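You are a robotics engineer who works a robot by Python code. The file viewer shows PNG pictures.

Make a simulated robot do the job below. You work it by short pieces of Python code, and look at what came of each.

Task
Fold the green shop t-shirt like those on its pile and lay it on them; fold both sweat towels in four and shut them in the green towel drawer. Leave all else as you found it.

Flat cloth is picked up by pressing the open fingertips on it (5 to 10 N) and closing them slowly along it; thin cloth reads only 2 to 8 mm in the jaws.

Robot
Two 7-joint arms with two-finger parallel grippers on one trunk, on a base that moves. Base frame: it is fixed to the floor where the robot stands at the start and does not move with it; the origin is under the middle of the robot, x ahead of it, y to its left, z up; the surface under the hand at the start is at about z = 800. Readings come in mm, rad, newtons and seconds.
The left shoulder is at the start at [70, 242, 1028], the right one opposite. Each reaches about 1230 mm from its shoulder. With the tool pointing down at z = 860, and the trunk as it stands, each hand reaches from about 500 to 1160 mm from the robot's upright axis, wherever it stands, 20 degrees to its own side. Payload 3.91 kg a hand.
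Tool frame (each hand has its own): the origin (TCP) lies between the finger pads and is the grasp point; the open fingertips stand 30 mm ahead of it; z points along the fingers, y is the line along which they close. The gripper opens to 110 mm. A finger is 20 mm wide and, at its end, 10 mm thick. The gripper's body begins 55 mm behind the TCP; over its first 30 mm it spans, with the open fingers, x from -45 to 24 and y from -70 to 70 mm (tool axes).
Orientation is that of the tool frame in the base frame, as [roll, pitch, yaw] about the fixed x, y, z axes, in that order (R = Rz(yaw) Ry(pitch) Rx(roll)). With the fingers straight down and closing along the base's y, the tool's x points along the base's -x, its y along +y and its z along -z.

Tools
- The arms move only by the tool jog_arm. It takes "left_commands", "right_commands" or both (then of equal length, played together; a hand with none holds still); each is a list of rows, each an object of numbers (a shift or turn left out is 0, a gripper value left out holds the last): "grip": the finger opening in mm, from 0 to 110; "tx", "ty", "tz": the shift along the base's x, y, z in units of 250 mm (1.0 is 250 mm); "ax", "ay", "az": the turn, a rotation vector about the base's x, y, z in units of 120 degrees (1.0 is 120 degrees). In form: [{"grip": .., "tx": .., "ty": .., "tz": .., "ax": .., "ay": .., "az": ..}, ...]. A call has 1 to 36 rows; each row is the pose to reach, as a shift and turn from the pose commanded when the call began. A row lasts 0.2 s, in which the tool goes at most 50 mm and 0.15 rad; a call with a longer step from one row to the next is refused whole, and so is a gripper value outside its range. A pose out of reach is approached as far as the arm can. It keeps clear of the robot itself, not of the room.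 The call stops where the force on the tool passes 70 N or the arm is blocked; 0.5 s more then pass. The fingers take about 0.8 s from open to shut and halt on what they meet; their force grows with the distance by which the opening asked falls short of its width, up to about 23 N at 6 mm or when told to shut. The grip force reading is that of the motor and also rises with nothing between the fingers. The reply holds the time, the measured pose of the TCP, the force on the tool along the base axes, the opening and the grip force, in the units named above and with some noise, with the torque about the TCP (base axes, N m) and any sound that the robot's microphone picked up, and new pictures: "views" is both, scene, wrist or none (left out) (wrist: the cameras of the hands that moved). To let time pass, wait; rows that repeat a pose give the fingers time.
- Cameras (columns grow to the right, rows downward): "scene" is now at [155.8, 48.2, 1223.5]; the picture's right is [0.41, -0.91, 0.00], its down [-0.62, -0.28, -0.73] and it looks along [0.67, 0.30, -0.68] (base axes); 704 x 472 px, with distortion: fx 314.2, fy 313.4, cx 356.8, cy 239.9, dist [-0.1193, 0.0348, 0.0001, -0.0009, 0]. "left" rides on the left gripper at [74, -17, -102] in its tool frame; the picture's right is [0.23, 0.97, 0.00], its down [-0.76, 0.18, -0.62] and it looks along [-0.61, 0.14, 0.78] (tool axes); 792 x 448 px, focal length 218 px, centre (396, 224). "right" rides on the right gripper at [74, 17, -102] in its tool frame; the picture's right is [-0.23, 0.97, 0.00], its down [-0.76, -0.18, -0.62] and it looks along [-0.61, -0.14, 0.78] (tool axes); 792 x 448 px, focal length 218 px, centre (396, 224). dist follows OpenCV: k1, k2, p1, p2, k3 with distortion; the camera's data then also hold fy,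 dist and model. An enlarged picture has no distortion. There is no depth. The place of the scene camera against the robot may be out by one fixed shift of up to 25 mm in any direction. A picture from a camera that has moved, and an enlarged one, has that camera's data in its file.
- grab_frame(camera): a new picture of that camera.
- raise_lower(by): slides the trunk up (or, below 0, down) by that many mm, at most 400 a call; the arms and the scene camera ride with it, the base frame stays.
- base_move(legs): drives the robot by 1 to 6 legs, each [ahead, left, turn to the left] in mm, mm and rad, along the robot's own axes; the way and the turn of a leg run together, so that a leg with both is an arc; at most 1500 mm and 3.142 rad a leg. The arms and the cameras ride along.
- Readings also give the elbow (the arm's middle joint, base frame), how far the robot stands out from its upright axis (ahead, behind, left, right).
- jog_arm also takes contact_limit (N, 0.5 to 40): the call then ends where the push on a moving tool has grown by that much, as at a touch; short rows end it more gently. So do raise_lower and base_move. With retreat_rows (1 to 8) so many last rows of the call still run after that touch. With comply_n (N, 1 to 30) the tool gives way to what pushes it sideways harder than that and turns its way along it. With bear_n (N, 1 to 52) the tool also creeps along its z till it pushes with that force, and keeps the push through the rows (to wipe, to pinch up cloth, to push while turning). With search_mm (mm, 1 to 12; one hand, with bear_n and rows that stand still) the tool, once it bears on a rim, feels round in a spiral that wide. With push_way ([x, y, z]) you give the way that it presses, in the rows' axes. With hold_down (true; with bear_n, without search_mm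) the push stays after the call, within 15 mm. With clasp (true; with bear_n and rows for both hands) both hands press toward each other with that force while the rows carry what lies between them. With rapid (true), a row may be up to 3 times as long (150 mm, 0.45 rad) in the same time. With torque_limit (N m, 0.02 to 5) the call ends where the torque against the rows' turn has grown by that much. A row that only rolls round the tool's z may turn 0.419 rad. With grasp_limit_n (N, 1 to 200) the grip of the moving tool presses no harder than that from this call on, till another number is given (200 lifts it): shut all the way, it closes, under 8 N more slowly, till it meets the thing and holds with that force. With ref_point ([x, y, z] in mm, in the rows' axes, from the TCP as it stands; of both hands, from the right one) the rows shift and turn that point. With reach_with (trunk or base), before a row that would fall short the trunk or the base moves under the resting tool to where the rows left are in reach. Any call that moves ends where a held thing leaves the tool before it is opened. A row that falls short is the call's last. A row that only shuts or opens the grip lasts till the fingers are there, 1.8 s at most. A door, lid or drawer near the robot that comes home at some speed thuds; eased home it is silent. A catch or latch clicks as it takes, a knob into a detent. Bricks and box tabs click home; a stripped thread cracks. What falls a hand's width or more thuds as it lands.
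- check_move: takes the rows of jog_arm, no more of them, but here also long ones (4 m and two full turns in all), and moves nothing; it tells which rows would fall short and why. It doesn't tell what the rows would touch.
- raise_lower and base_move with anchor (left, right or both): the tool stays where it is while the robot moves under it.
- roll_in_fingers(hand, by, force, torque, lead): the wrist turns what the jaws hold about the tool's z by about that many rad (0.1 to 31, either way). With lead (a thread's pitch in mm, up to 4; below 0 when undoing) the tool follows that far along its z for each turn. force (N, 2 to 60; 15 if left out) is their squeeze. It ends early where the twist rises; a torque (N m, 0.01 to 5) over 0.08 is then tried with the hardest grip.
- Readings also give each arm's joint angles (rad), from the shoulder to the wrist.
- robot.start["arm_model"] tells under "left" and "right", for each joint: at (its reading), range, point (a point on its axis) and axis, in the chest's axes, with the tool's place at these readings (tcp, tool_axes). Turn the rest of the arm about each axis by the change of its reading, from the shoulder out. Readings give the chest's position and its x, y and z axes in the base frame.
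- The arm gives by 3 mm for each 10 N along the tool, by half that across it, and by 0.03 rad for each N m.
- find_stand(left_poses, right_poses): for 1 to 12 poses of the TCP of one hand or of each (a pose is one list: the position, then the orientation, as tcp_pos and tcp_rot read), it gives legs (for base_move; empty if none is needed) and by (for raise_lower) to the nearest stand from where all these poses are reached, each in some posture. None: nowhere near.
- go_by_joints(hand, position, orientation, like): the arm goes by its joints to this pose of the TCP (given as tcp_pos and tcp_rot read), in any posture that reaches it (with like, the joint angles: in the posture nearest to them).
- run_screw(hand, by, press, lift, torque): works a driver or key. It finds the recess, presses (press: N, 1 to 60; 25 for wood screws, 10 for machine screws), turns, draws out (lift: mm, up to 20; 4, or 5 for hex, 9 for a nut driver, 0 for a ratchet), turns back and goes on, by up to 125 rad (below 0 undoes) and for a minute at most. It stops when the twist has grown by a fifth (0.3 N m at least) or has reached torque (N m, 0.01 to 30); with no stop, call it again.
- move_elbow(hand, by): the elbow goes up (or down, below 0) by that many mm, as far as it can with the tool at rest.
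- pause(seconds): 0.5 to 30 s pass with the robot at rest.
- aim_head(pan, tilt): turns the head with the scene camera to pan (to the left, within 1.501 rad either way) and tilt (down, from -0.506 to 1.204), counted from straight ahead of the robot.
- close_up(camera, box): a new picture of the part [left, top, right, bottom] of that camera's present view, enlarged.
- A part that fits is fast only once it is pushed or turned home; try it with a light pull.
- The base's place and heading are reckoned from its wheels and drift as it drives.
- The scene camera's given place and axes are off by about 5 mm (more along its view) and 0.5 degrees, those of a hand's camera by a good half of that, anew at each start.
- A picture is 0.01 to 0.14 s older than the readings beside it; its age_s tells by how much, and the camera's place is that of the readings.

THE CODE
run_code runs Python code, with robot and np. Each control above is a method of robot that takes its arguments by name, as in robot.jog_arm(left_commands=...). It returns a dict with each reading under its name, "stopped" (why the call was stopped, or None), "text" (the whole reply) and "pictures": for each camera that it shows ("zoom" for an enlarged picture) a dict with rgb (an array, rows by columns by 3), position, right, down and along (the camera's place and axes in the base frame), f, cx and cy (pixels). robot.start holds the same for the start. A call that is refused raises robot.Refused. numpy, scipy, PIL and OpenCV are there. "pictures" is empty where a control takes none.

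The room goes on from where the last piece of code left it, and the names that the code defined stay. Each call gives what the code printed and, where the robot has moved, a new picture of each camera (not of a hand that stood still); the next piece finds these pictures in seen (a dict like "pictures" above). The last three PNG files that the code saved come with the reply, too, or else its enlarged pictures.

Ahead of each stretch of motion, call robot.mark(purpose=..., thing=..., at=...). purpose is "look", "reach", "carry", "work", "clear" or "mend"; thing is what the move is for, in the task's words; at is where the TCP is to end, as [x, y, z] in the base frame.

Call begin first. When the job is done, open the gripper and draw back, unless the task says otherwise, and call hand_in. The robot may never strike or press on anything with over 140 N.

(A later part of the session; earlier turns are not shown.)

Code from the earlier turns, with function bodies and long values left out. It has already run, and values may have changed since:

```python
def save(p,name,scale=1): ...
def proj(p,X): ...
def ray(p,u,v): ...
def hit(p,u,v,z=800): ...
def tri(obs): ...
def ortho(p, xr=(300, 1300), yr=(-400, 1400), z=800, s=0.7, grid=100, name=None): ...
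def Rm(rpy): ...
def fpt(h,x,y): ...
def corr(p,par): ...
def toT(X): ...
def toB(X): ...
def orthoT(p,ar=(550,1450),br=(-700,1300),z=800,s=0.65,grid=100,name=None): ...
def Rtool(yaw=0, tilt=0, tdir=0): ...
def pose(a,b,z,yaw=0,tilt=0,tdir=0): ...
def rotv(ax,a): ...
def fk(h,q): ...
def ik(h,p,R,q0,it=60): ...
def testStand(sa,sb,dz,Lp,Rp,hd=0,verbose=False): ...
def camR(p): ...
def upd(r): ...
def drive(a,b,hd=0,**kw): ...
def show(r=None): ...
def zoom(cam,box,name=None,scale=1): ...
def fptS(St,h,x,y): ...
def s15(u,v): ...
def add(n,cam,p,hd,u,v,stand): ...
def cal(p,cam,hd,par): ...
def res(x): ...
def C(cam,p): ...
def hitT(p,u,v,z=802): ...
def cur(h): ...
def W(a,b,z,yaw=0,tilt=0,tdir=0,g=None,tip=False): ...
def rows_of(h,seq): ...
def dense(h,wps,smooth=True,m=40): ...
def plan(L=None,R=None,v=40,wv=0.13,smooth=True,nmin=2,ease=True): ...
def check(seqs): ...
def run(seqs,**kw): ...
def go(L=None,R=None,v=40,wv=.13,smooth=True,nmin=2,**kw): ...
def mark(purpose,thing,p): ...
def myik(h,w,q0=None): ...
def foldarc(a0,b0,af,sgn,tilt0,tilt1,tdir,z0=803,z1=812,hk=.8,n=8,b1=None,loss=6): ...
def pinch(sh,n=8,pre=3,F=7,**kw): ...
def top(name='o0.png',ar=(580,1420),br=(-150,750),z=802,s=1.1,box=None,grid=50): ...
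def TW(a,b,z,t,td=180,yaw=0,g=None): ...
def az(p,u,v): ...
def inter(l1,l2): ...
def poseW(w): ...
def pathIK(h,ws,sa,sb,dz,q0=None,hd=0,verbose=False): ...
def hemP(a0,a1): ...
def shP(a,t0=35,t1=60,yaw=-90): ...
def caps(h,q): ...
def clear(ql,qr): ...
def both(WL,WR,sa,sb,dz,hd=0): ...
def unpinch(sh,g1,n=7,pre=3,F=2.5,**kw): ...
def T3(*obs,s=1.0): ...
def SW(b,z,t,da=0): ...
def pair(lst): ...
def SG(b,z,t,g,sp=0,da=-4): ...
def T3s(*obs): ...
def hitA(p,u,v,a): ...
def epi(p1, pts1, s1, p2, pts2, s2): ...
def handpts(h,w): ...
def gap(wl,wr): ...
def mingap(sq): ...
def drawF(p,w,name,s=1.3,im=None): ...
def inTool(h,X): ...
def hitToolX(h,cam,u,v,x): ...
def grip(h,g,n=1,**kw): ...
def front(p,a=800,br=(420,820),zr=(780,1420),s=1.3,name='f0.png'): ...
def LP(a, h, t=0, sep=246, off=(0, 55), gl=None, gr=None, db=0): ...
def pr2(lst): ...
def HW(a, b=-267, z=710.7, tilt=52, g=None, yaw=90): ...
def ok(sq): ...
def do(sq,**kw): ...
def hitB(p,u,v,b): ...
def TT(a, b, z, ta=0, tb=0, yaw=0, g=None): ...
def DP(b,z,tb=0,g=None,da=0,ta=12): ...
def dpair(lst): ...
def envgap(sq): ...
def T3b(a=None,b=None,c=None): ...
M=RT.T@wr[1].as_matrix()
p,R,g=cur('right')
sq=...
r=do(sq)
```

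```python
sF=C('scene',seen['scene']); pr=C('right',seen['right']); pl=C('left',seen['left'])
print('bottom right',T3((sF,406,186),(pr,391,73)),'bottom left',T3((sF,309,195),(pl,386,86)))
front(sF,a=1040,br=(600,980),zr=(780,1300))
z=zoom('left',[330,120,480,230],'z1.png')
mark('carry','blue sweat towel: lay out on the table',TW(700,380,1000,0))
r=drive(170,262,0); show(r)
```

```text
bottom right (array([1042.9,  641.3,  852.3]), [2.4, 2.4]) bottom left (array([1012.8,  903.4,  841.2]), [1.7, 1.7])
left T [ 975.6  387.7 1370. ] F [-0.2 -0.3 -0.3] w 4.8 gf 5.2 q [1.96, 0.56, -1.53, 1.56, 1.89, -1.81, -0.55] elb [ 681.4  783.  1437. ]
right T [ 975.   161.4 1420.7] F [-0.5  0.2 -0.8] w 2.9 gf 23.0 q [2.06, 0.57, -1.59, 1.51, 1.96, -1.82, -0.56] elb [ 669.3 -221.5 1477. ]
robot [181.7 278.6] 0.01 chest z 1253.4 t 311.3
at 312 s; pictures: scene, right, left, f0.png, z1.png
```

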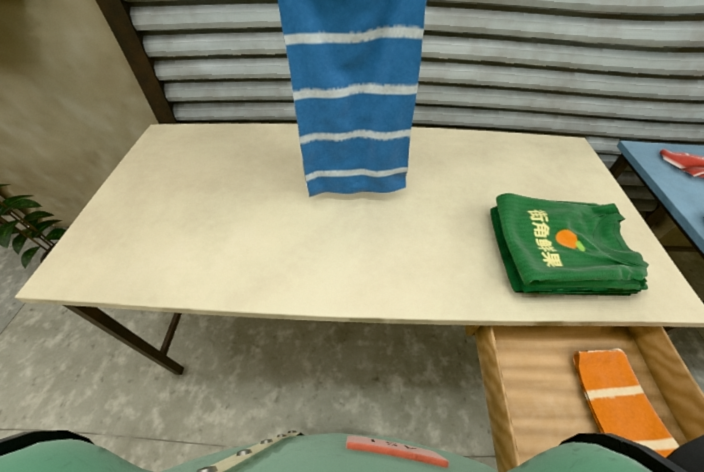

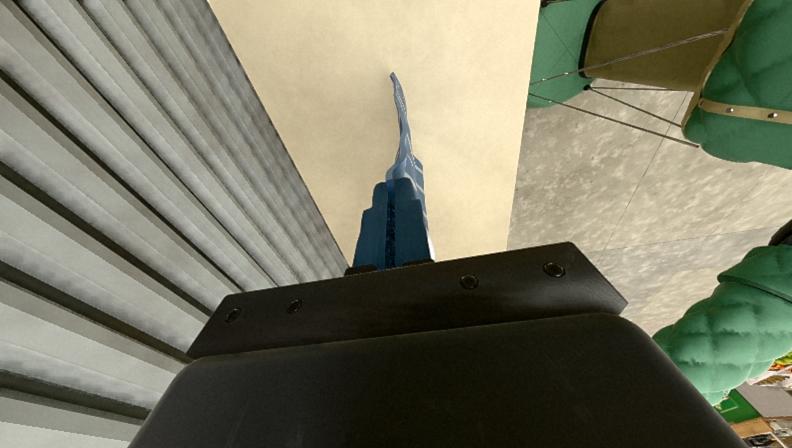

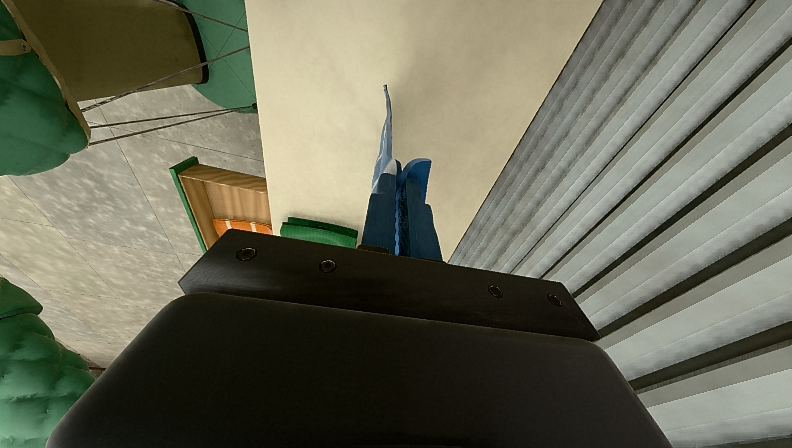

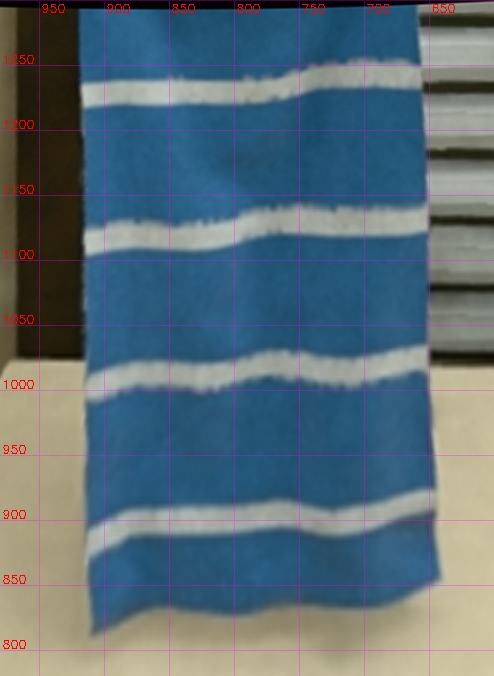

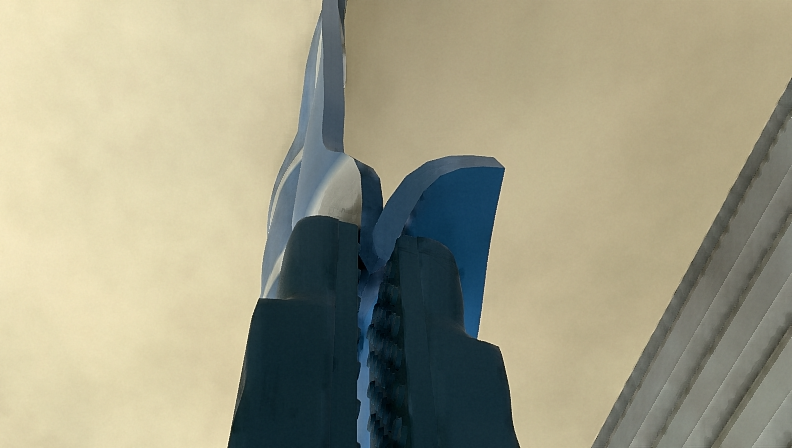

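```python
bc=272
def BP(a,h,t=0,sep=244,off=(0,40)):
    # a,h: right fingertips (flat grip); left fingertips lie off[0] nearer and off[1] lower
    return TW(a-off[0],bc+sep/2,800+h-off[1],0,0,-90),TW(a,bc-sep/2,800+h,t,180,90)
def bpair(lst):
    l=[BP(*x) for x in lst]; return dict(L=[x[0] for x in l],R=[x[1] for x in l])
r=do(plan(**bpair([(1025,576,0,238),(1058,556),(975,495),(865,415),(762,318),(684,236)]),v=32)); show(r)
zz=top('o1.png',ar=(640,1150),br=(50,500),s=1.5,z=804)
```

```text
["left joints allow a turn about the tool's z of: [2.967, -2.967]", "right joints allow a turn about the tool's z of: [2.967, -2.967]"]
left T [ 683.8  394.6 1026. ] F [-0.  -2.7  0.2] w 4.8 gf 5.6 q [1.64, 0.81, -1.73, 2.4, 1.51, -1.46, 0.0] elb [ 638.5  891.3 1277. ]
right T [ 683.8  151.7 1065.8] F [-0.3  2.4 -0.5] w 2.9 gf 23.1 q [1.78, 0.85, -1.78, 2.42, 1.61, -1.43, -0.01] elb [ 628.2 -342.8 1326. ]
robot [181.7 278.6] 0.01 chest z 1253.4 t 318.7
at 320 s; pictures: scene, right, left, o1.png
```

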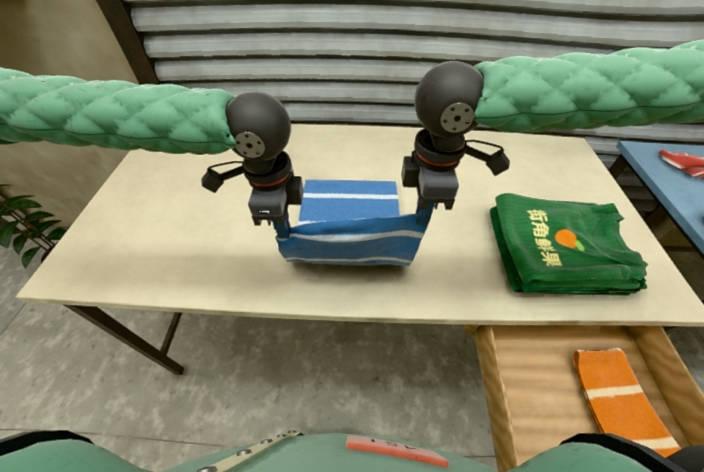

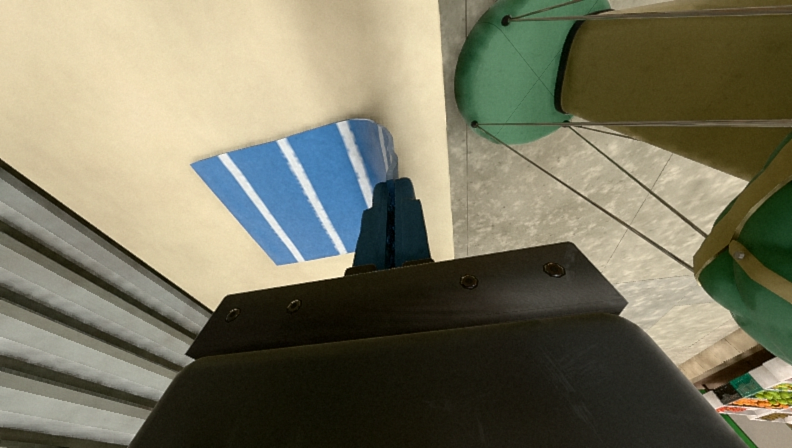

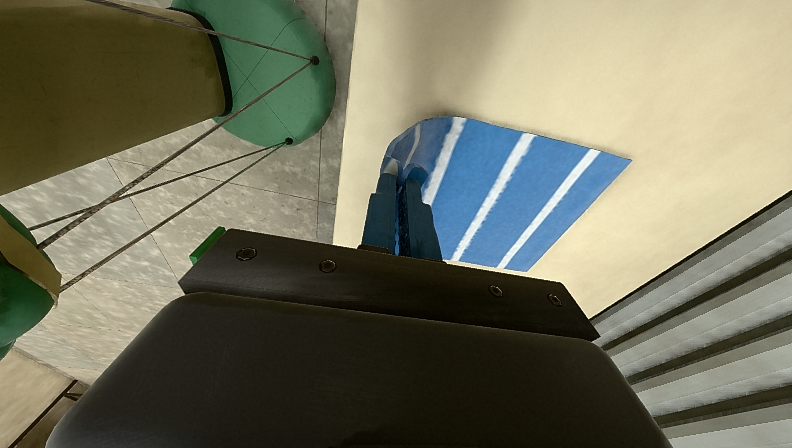

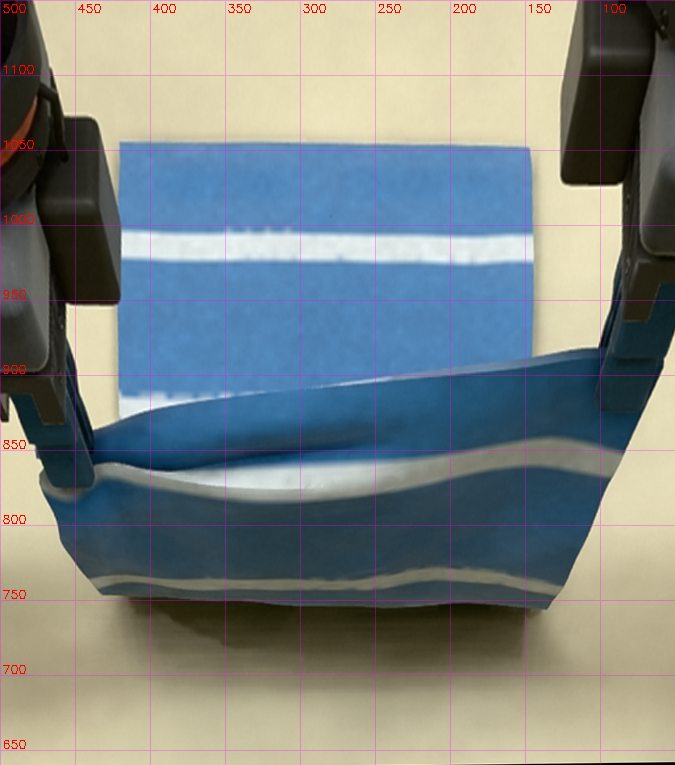

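```python
pr=C('right',seen['right']); pl=C('left',seen['left']); print(hitT(pr,191,163,803.4),hitT(pl,631,159,803.4),hitT(pr,340,122,806),hitT(pl,461,117,806))
bc=281
sq=plan(**bpair([(762,250,6,238,(3,40)),(877,203,20,238,(14,38)),(962,128,33,238,(27,33)),(1016,62,43,238,(40,28))]),v=28)
mark('work','blue sweat towel: fold in half',BP(1052,22,45)[1])
r=do(sq); show(r)
zz=top('o1.png',ar=(700,1150),br=(50,500),s=1.5,z=808)
```

```text
[1048.4  144.5  803.4] [1050.3  421.   803.4] [769.5 143.2 806. ] [769.4 418.6 806. ]
["left joints allow a turn about the tool's z of: [2.443, -3.491]", "right joints allow a turn about the tool's z of: [4.189, -2.094]"]
left T [977.1 399.6 863.4] F [ 0.  -0.6 -0.1] w 4.8 gf 5.3 q [1.47, 0.6, -1.79, 1.66, 1.45, -1.3, -0.5] elb [ 702.7  803.5 1201. ]
right T [1036.9  160.8  883.1] F [ 0.2  0.5 -0.5] w 2.9 gf 23.4 q [1.45, 0.36, -1.82, 1.03, 2.08, -1.85, -0.89] elb [ 763.7 -114.3 1184. ]
robot [181.7 278.6] 0.01 chest z 1254.6 t 324.4
at 325 s; pictures: scene, right, left, o1.png
```

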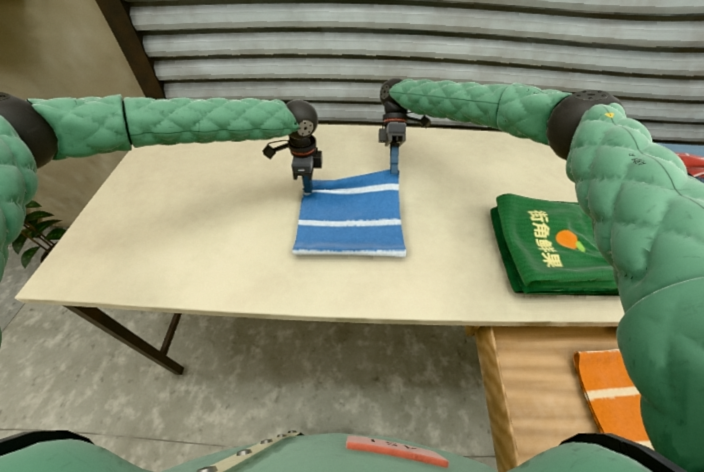

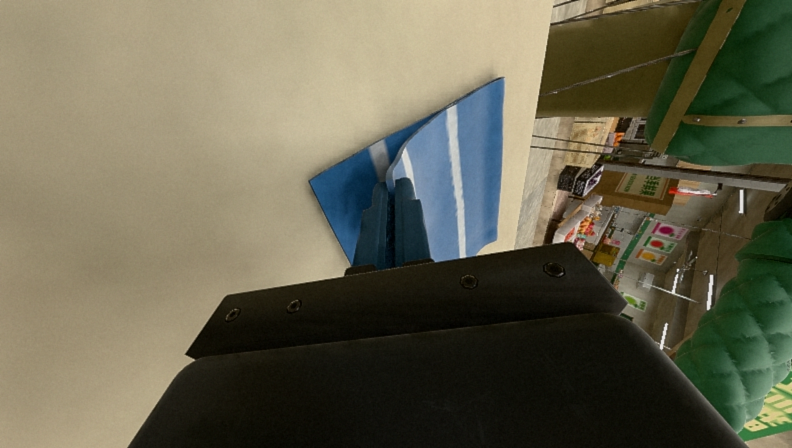

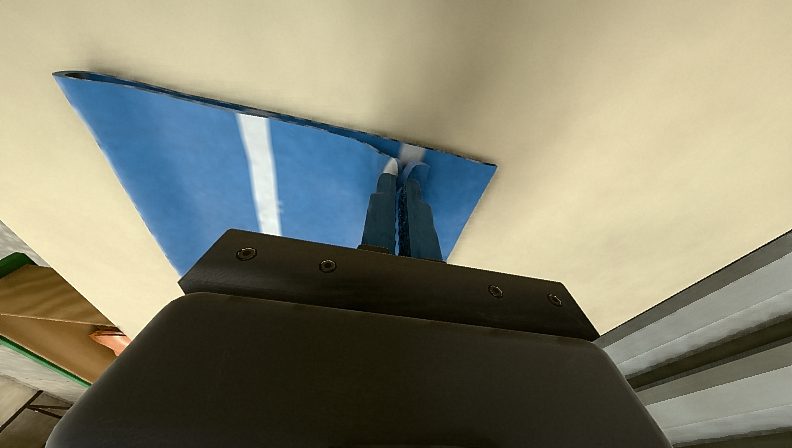

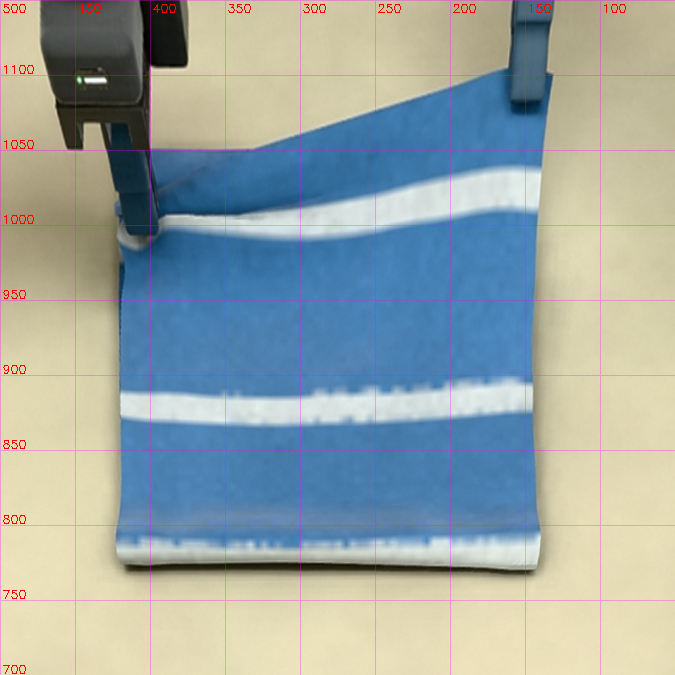

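```python
print(cur('left'),cur('right'))
show()
p=robot.grab_frame(camera='scene')['pictures']['scene']; save(p,'s.png',2)
zz=top('o0.png',ar=(650,1200),br=(50,550),z=803,s=1.6)
save(zz,'z.png',1)
```

```text
(array([977.12654626, 399.55772122, 863.4       ]), Rotation.from_matrix(array([[-0.30430017,  0.95257499, -0.00151712],
                            [ 0.95257619,  0.30429979, -0.00048464],
                            [ 0.        , -0.00159265, -0.99999873]])), 0.0) (array([1036.90480561,  160.79516195,  883.1       ]), Rotation.from_matrix(array([[ 0.31247337, -0.6950929 , -0.64746139],
                            [-0.94992441, -0.22721164, -0.21451918],
                            [ 0.002     ,  0.68207091, -0.7312833 ]])), 0.0)
left T [977.1 399.6 863.4] F [ 0.  -0.6 -0.1] w 4.8 gf 5.3 q [1.47, 0.6, -1.79, 1.66, 1.45, -1.3, -0.5] elb [ 702.7  803.5 1201. ]
right T [1036.9  160.8  883.1] F [ 0.2  0.5 -0.5] w 2.9 gf 23.4 q [1.45, 0.36, -1.82, 1.03, 2.08, -1.85, -0.89] elb [ 763.7 -114.3 1184. ]
robot [181.7 278.6] 0.01 chest z 1254.6 t 324.4
at 325 s; pictures: s.png, o0.png, z.png
```

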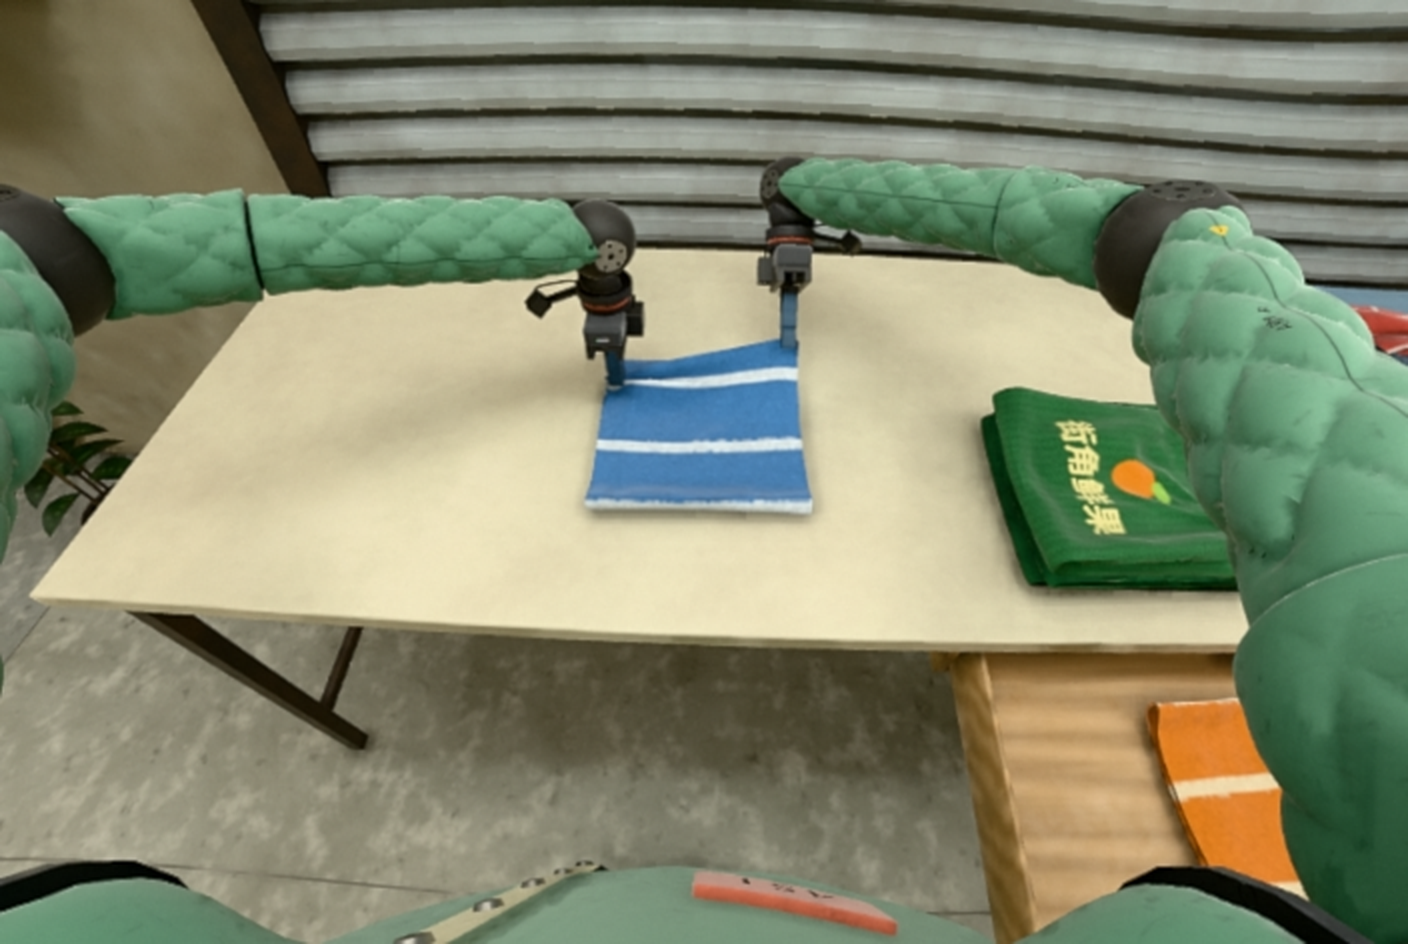

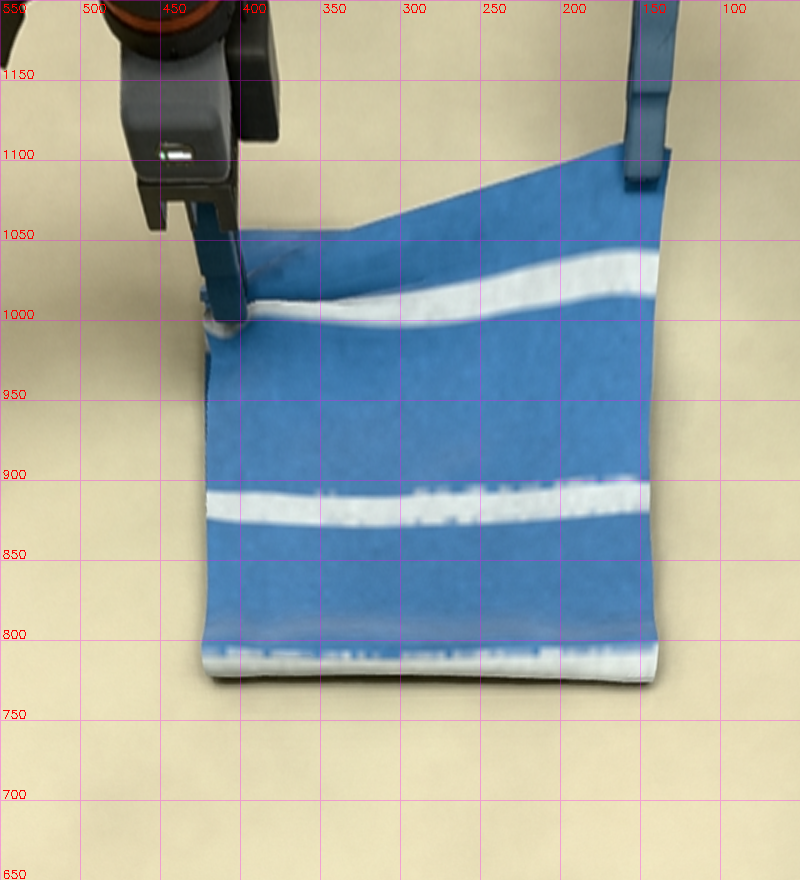

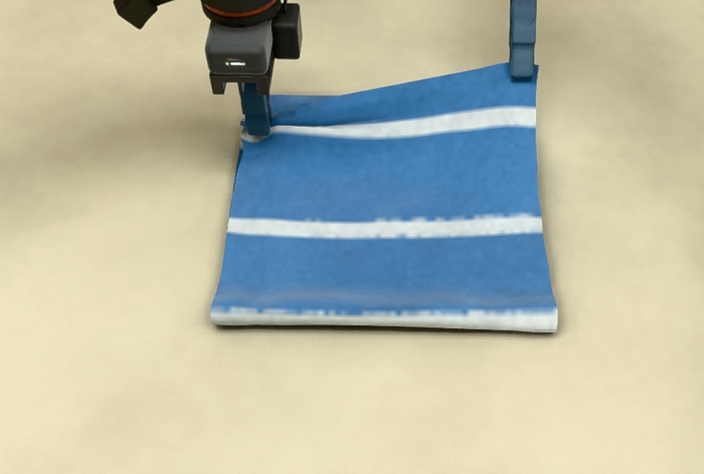

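```python
pl=C('left',robot.grab_frame(camera='left')['pictures']['left']); pr=C('right',robot.grab_frame(camera='right')['pictures']['right'])
save(pl,'l.png',1.5); save(pr,'r.png',1.5)
z=zoom('scene',[280,150,420,270],'z.png',1.5)
```

```text
at 325 s; pictures: l.png, r.png, z.png
```

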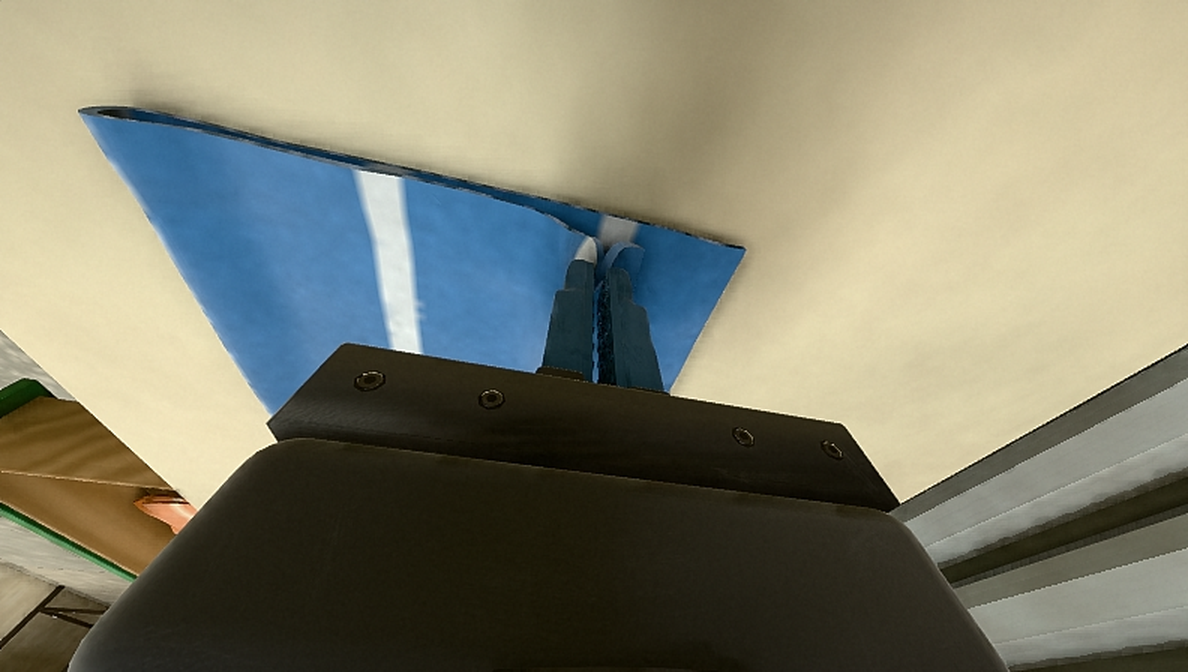

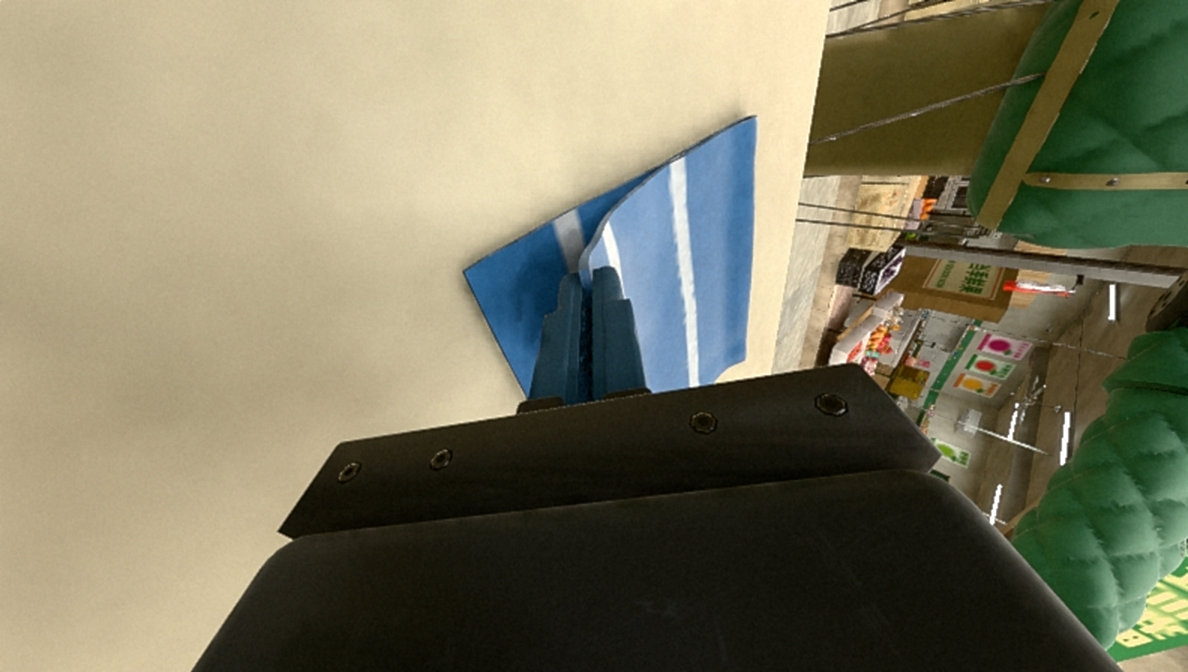

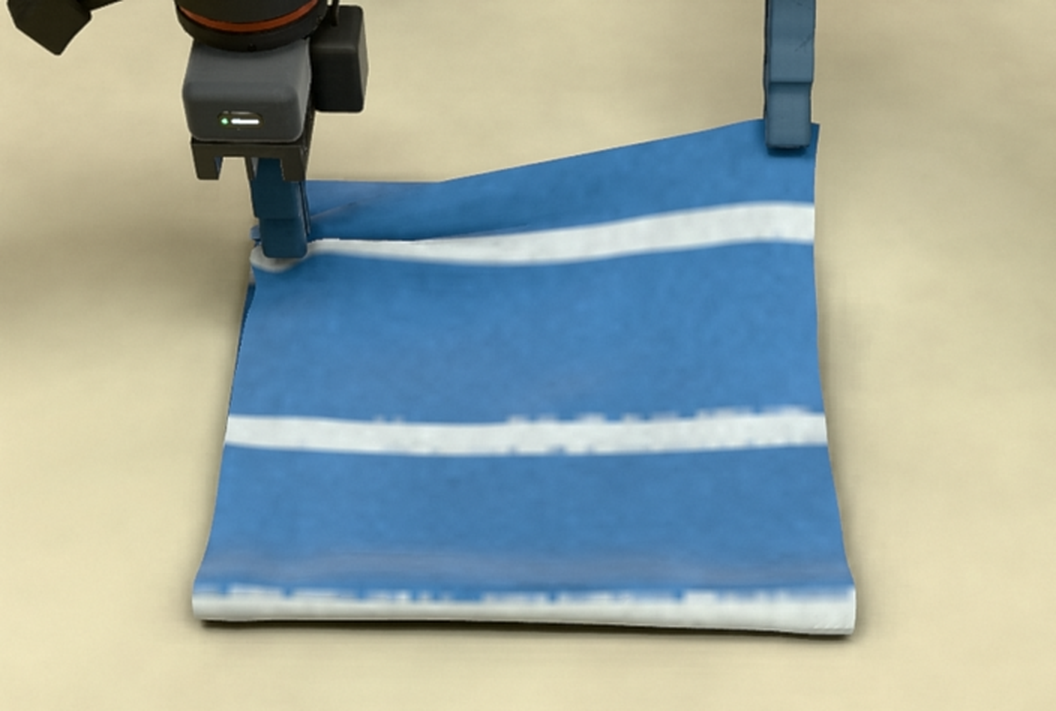

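```python
wl=TW(996,400,812,0,0,-90); wr=TW(1040,161,822,45,180,90)
mark('work','blue sweat towel',wr)
sq=plan(L=[TW(990,400,824,0,0,-90),wl],R=[TW(1031,161,842,44,180,90),wr],v=20)
r=do(sq); show(r)
zz=top('o0.png',ar=(650,1200),br=(50,550),z=807,s=1.6)
pl=C('left',robot.grab_frame(camera='left')['pictures']['left']); pr=C('right',robot.grab_frame(camera='right')['pictures']['right'])
save(pl,'l.png',1.5); save(pr,'r.png',1.5)
```

```text
["left joints allow a turn about the tool's z of: [2.443, -3.491]", "right joints allow a turn about the tool's z of: [4.189, -1.92]"]
left T [995.2 400.  842.4] F [ 0.1 -0.6  0.9] w 4.5 gf 4.9 q [1.44, 0.58, -1.79, 1.6, 1.44, -1.28, -0.53] elb [ 707.6  792.4 1188. ]
right T [1061.5  160.6  843.8] F [-0.3  0.1 -0.8] w 2.9 gf 22.8 q [1.39, 0.27, -1.81, 0.83, 2.06, -1.9, -0.99] elb [ 768.9  -68.7 1151. ]
robot [181.7 278.6] 0.01 chest z 1254.5 t 326.2
at 326 s; pictures: scene, right, left, o0.png, l.png, r.png
```

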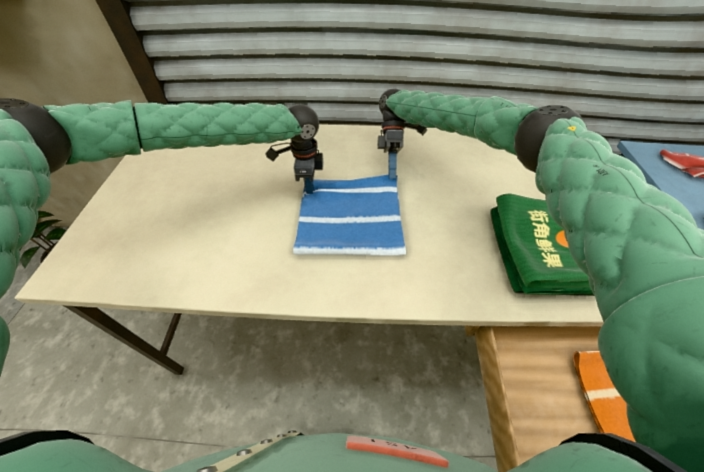

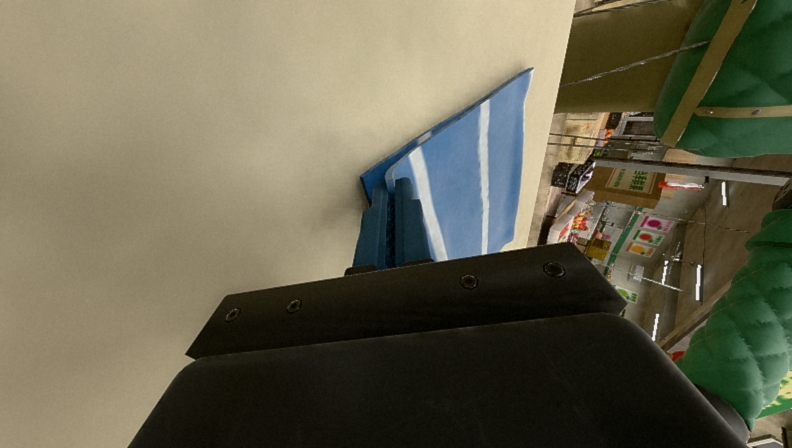

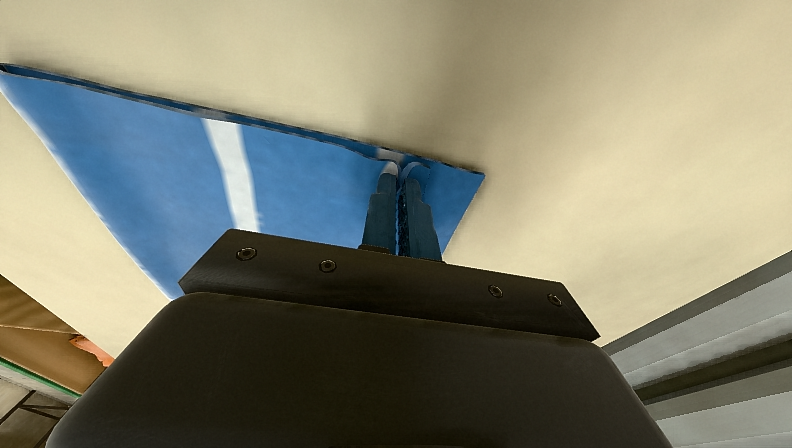

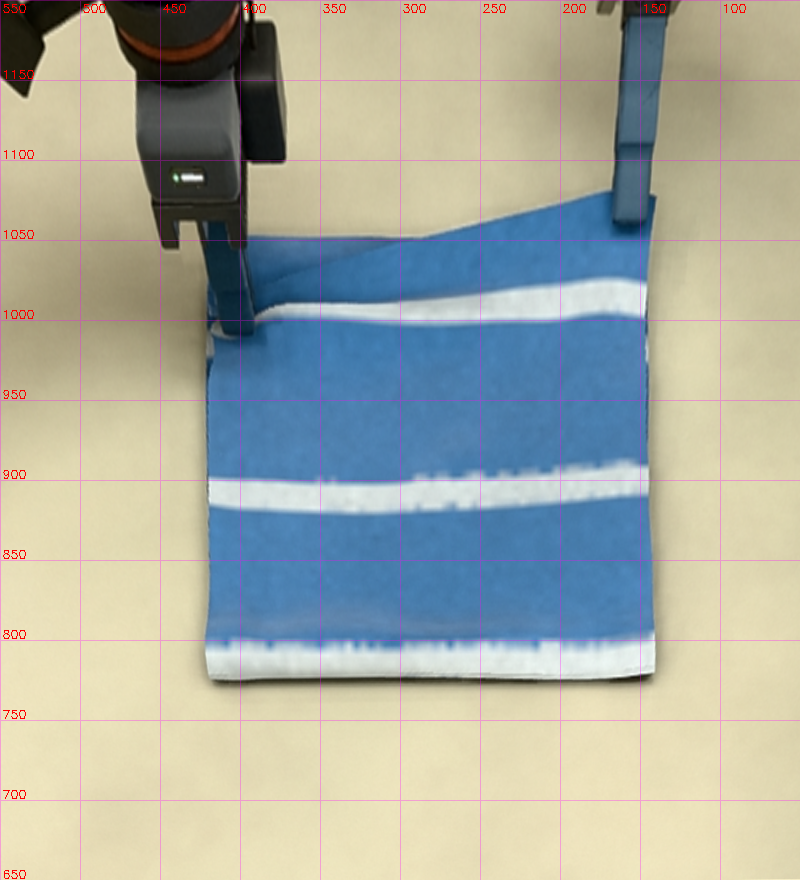

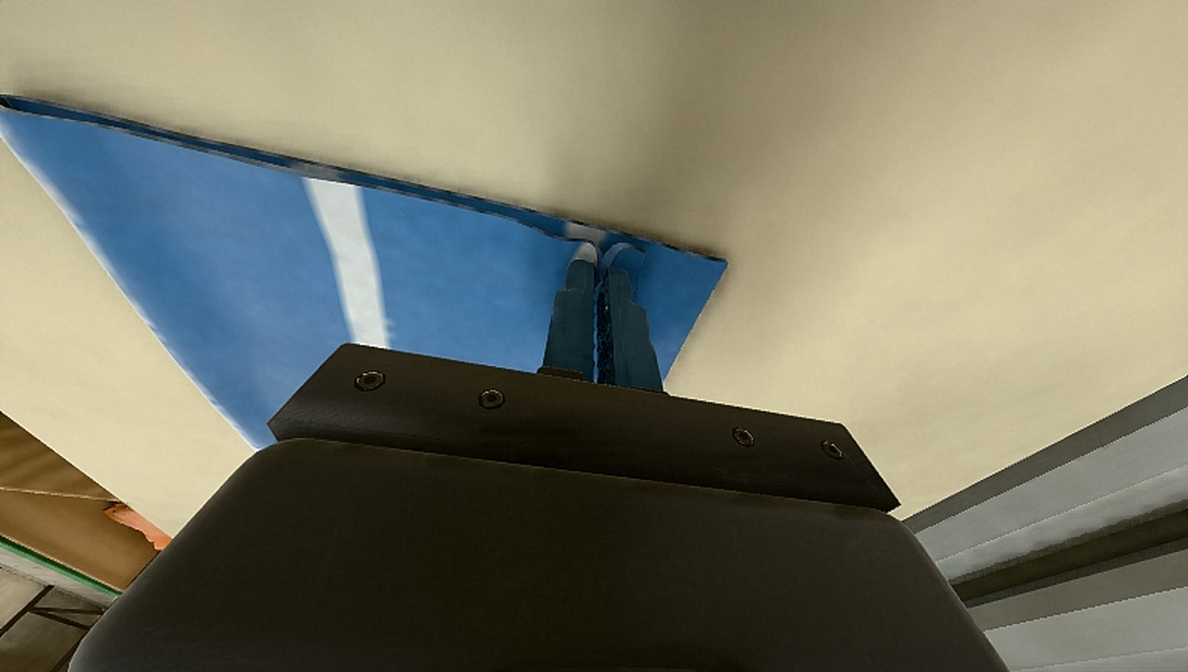

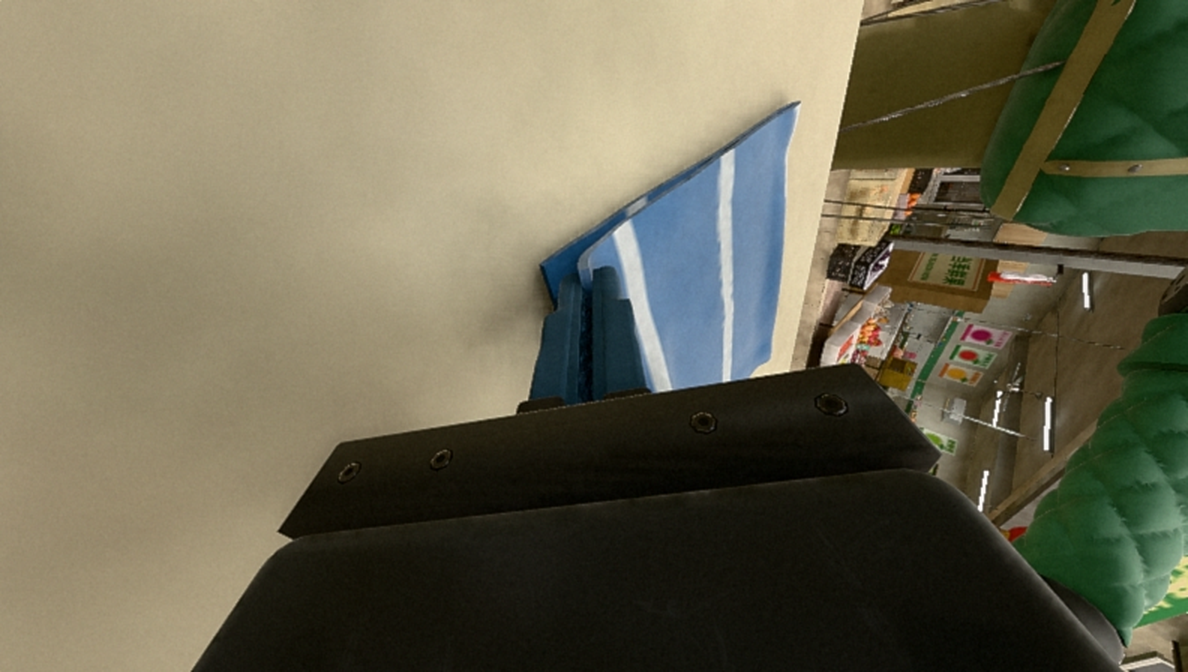

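```python
mark('work','blue sweat towel',TW(1015,400,806,0,0,-90))
r=unpinch({'left':(19,0)},46,pre=3,F=2.5); show(r)
zz=top('o0.png',ar=(650,1200),br=(50,550),z=807,s=1.6)
pl=C('left',robot.grab_frame(camera='left')['pictures']['left']); save(pl,'l.png',1.5)
```

```text
["left joints allow a turn about the tool's z of: [2.269, -3.665]"]
left T [1014.   400.   840.1] F [-0.6  0.2  1.5] w 45.8 gf 0.1 q [1.44, 0.56, -1.78, 1.54, 1.46, -1.28, -0.56] elb [ 712.7  782.4 1184. ]
right T [1061.4  160.6  843.1] F [-0.1 -0.3 -0.5] w 2.9 gf 23.0 q [1.39, 0.27, -1.81, 0.83, 2.06, -1.9, -0.99] elb [ 768.9  -68.7 1151. ]
robot [181.7 278.6] 0.01 chest z 1254.6 t 328.5
at 329 s; pictures: scene, left, o0.png, l.png
```

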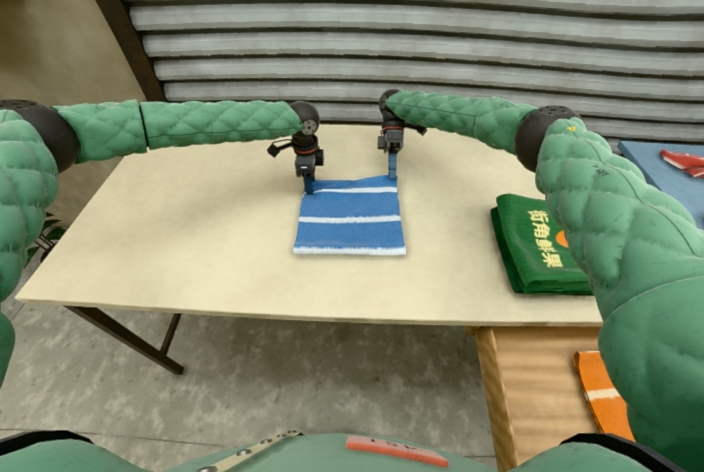

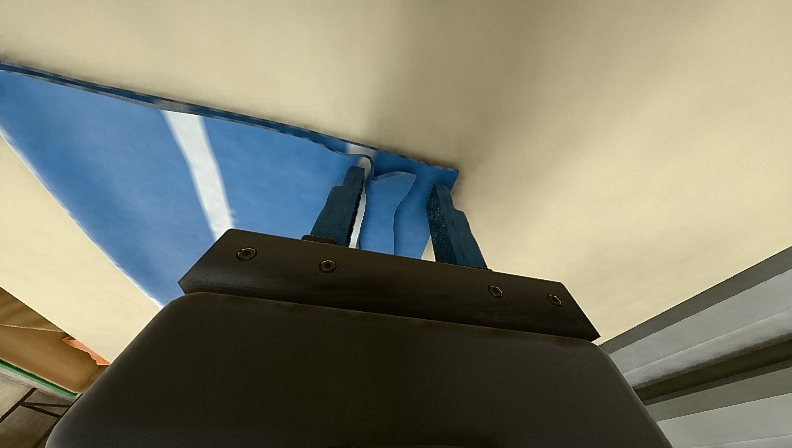

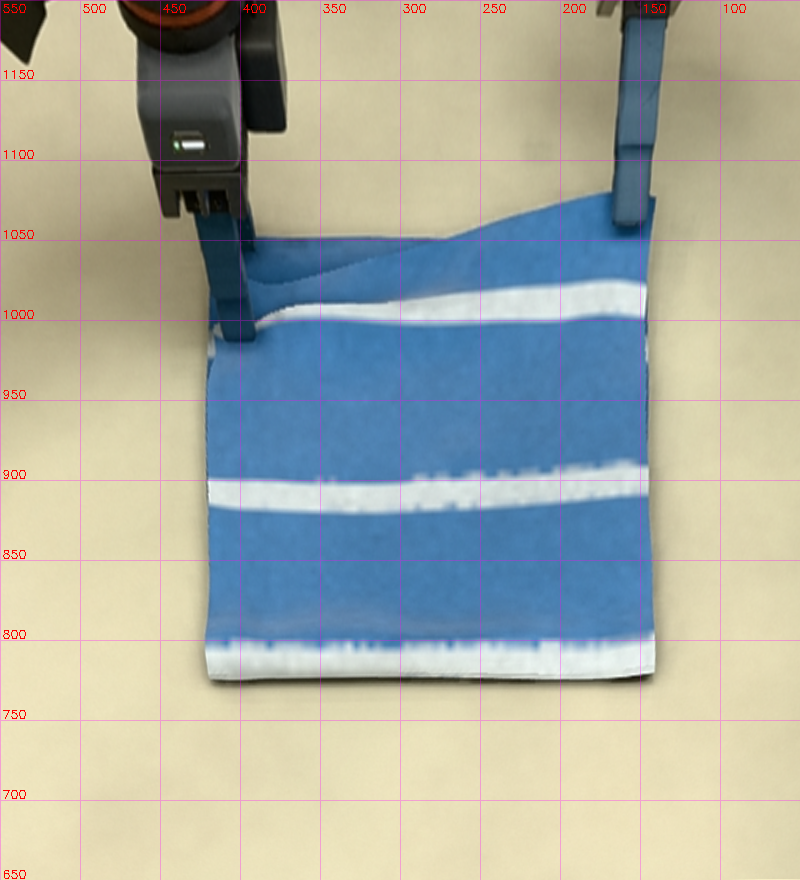

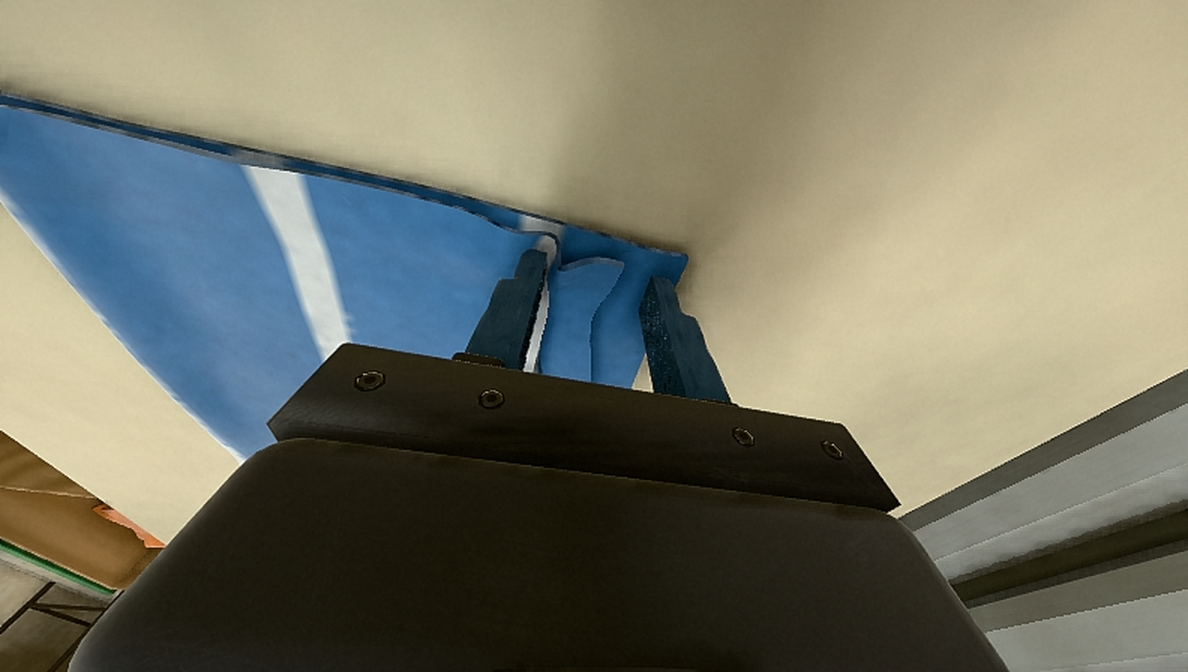

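```python
z=zoom('left',[290,120,490,260],'z.png',1.3)
```

```text
at 329 s; pictures: z.png
```

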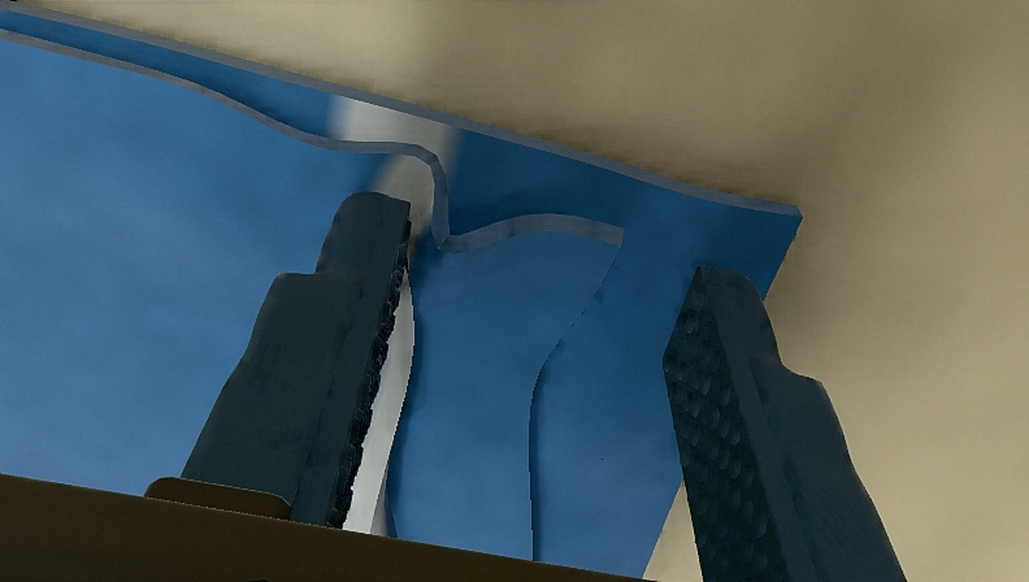

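```python
wr=TW(1050,161,890,25,180,75,g=40)
mark('clear','blue sweat towel',wr)
r=grip('right',18,n=2)
sq=plan(L=[TW(1012,400,822,0,0,-90,46),TW(1012,400,845,0,0,-90,46),TW(1014,392,885,0,0,-75,56)],R=[TW(1060,161,828,45,180,90,18),TW(1072,161,848,42,180,90,24),wr],v=30)
r=do(sq); show(r)
zz=top('o0.png',ar=(650,1200),br=(50,550),z=807,s=1.6)
pl=C('left',robot.grab_frame(camera='left')['pictures']['left']); save(pl,'l.png',1.5)
```

```text
["right joints allow a turn about the tool's z of: [4.189, -1.92]"]
["left joints allow a turn about the tool's z of: [2.618, -3.316]", "right joints allow a turn about the tool's z of: [3.84, -2.443]"]
left T [1013.9  392.1  914.6] F [-0.2 -0.2 -0.1] w 55.7 gf 0.1 q [1.51, 0.57, -1.74, 1.59, 1.5, -1.36, -0.29] elb [ 713.6  788.4 1219. ]
right T [1062.1  160.4  917.5] F [-0.2 -0.4  0. ] w 38.4 gf 0.0 q [1.55, 0.42, -1.86, 1.19, 1.96, -1.6, -0.58] elb [ 757.1 -147.9 1236. ]
robot [181.7 278.6] 0.01 chest z 1254.5 t 332.7
at 333 s; pictures: scene, right, left, o0.png, l.png
```

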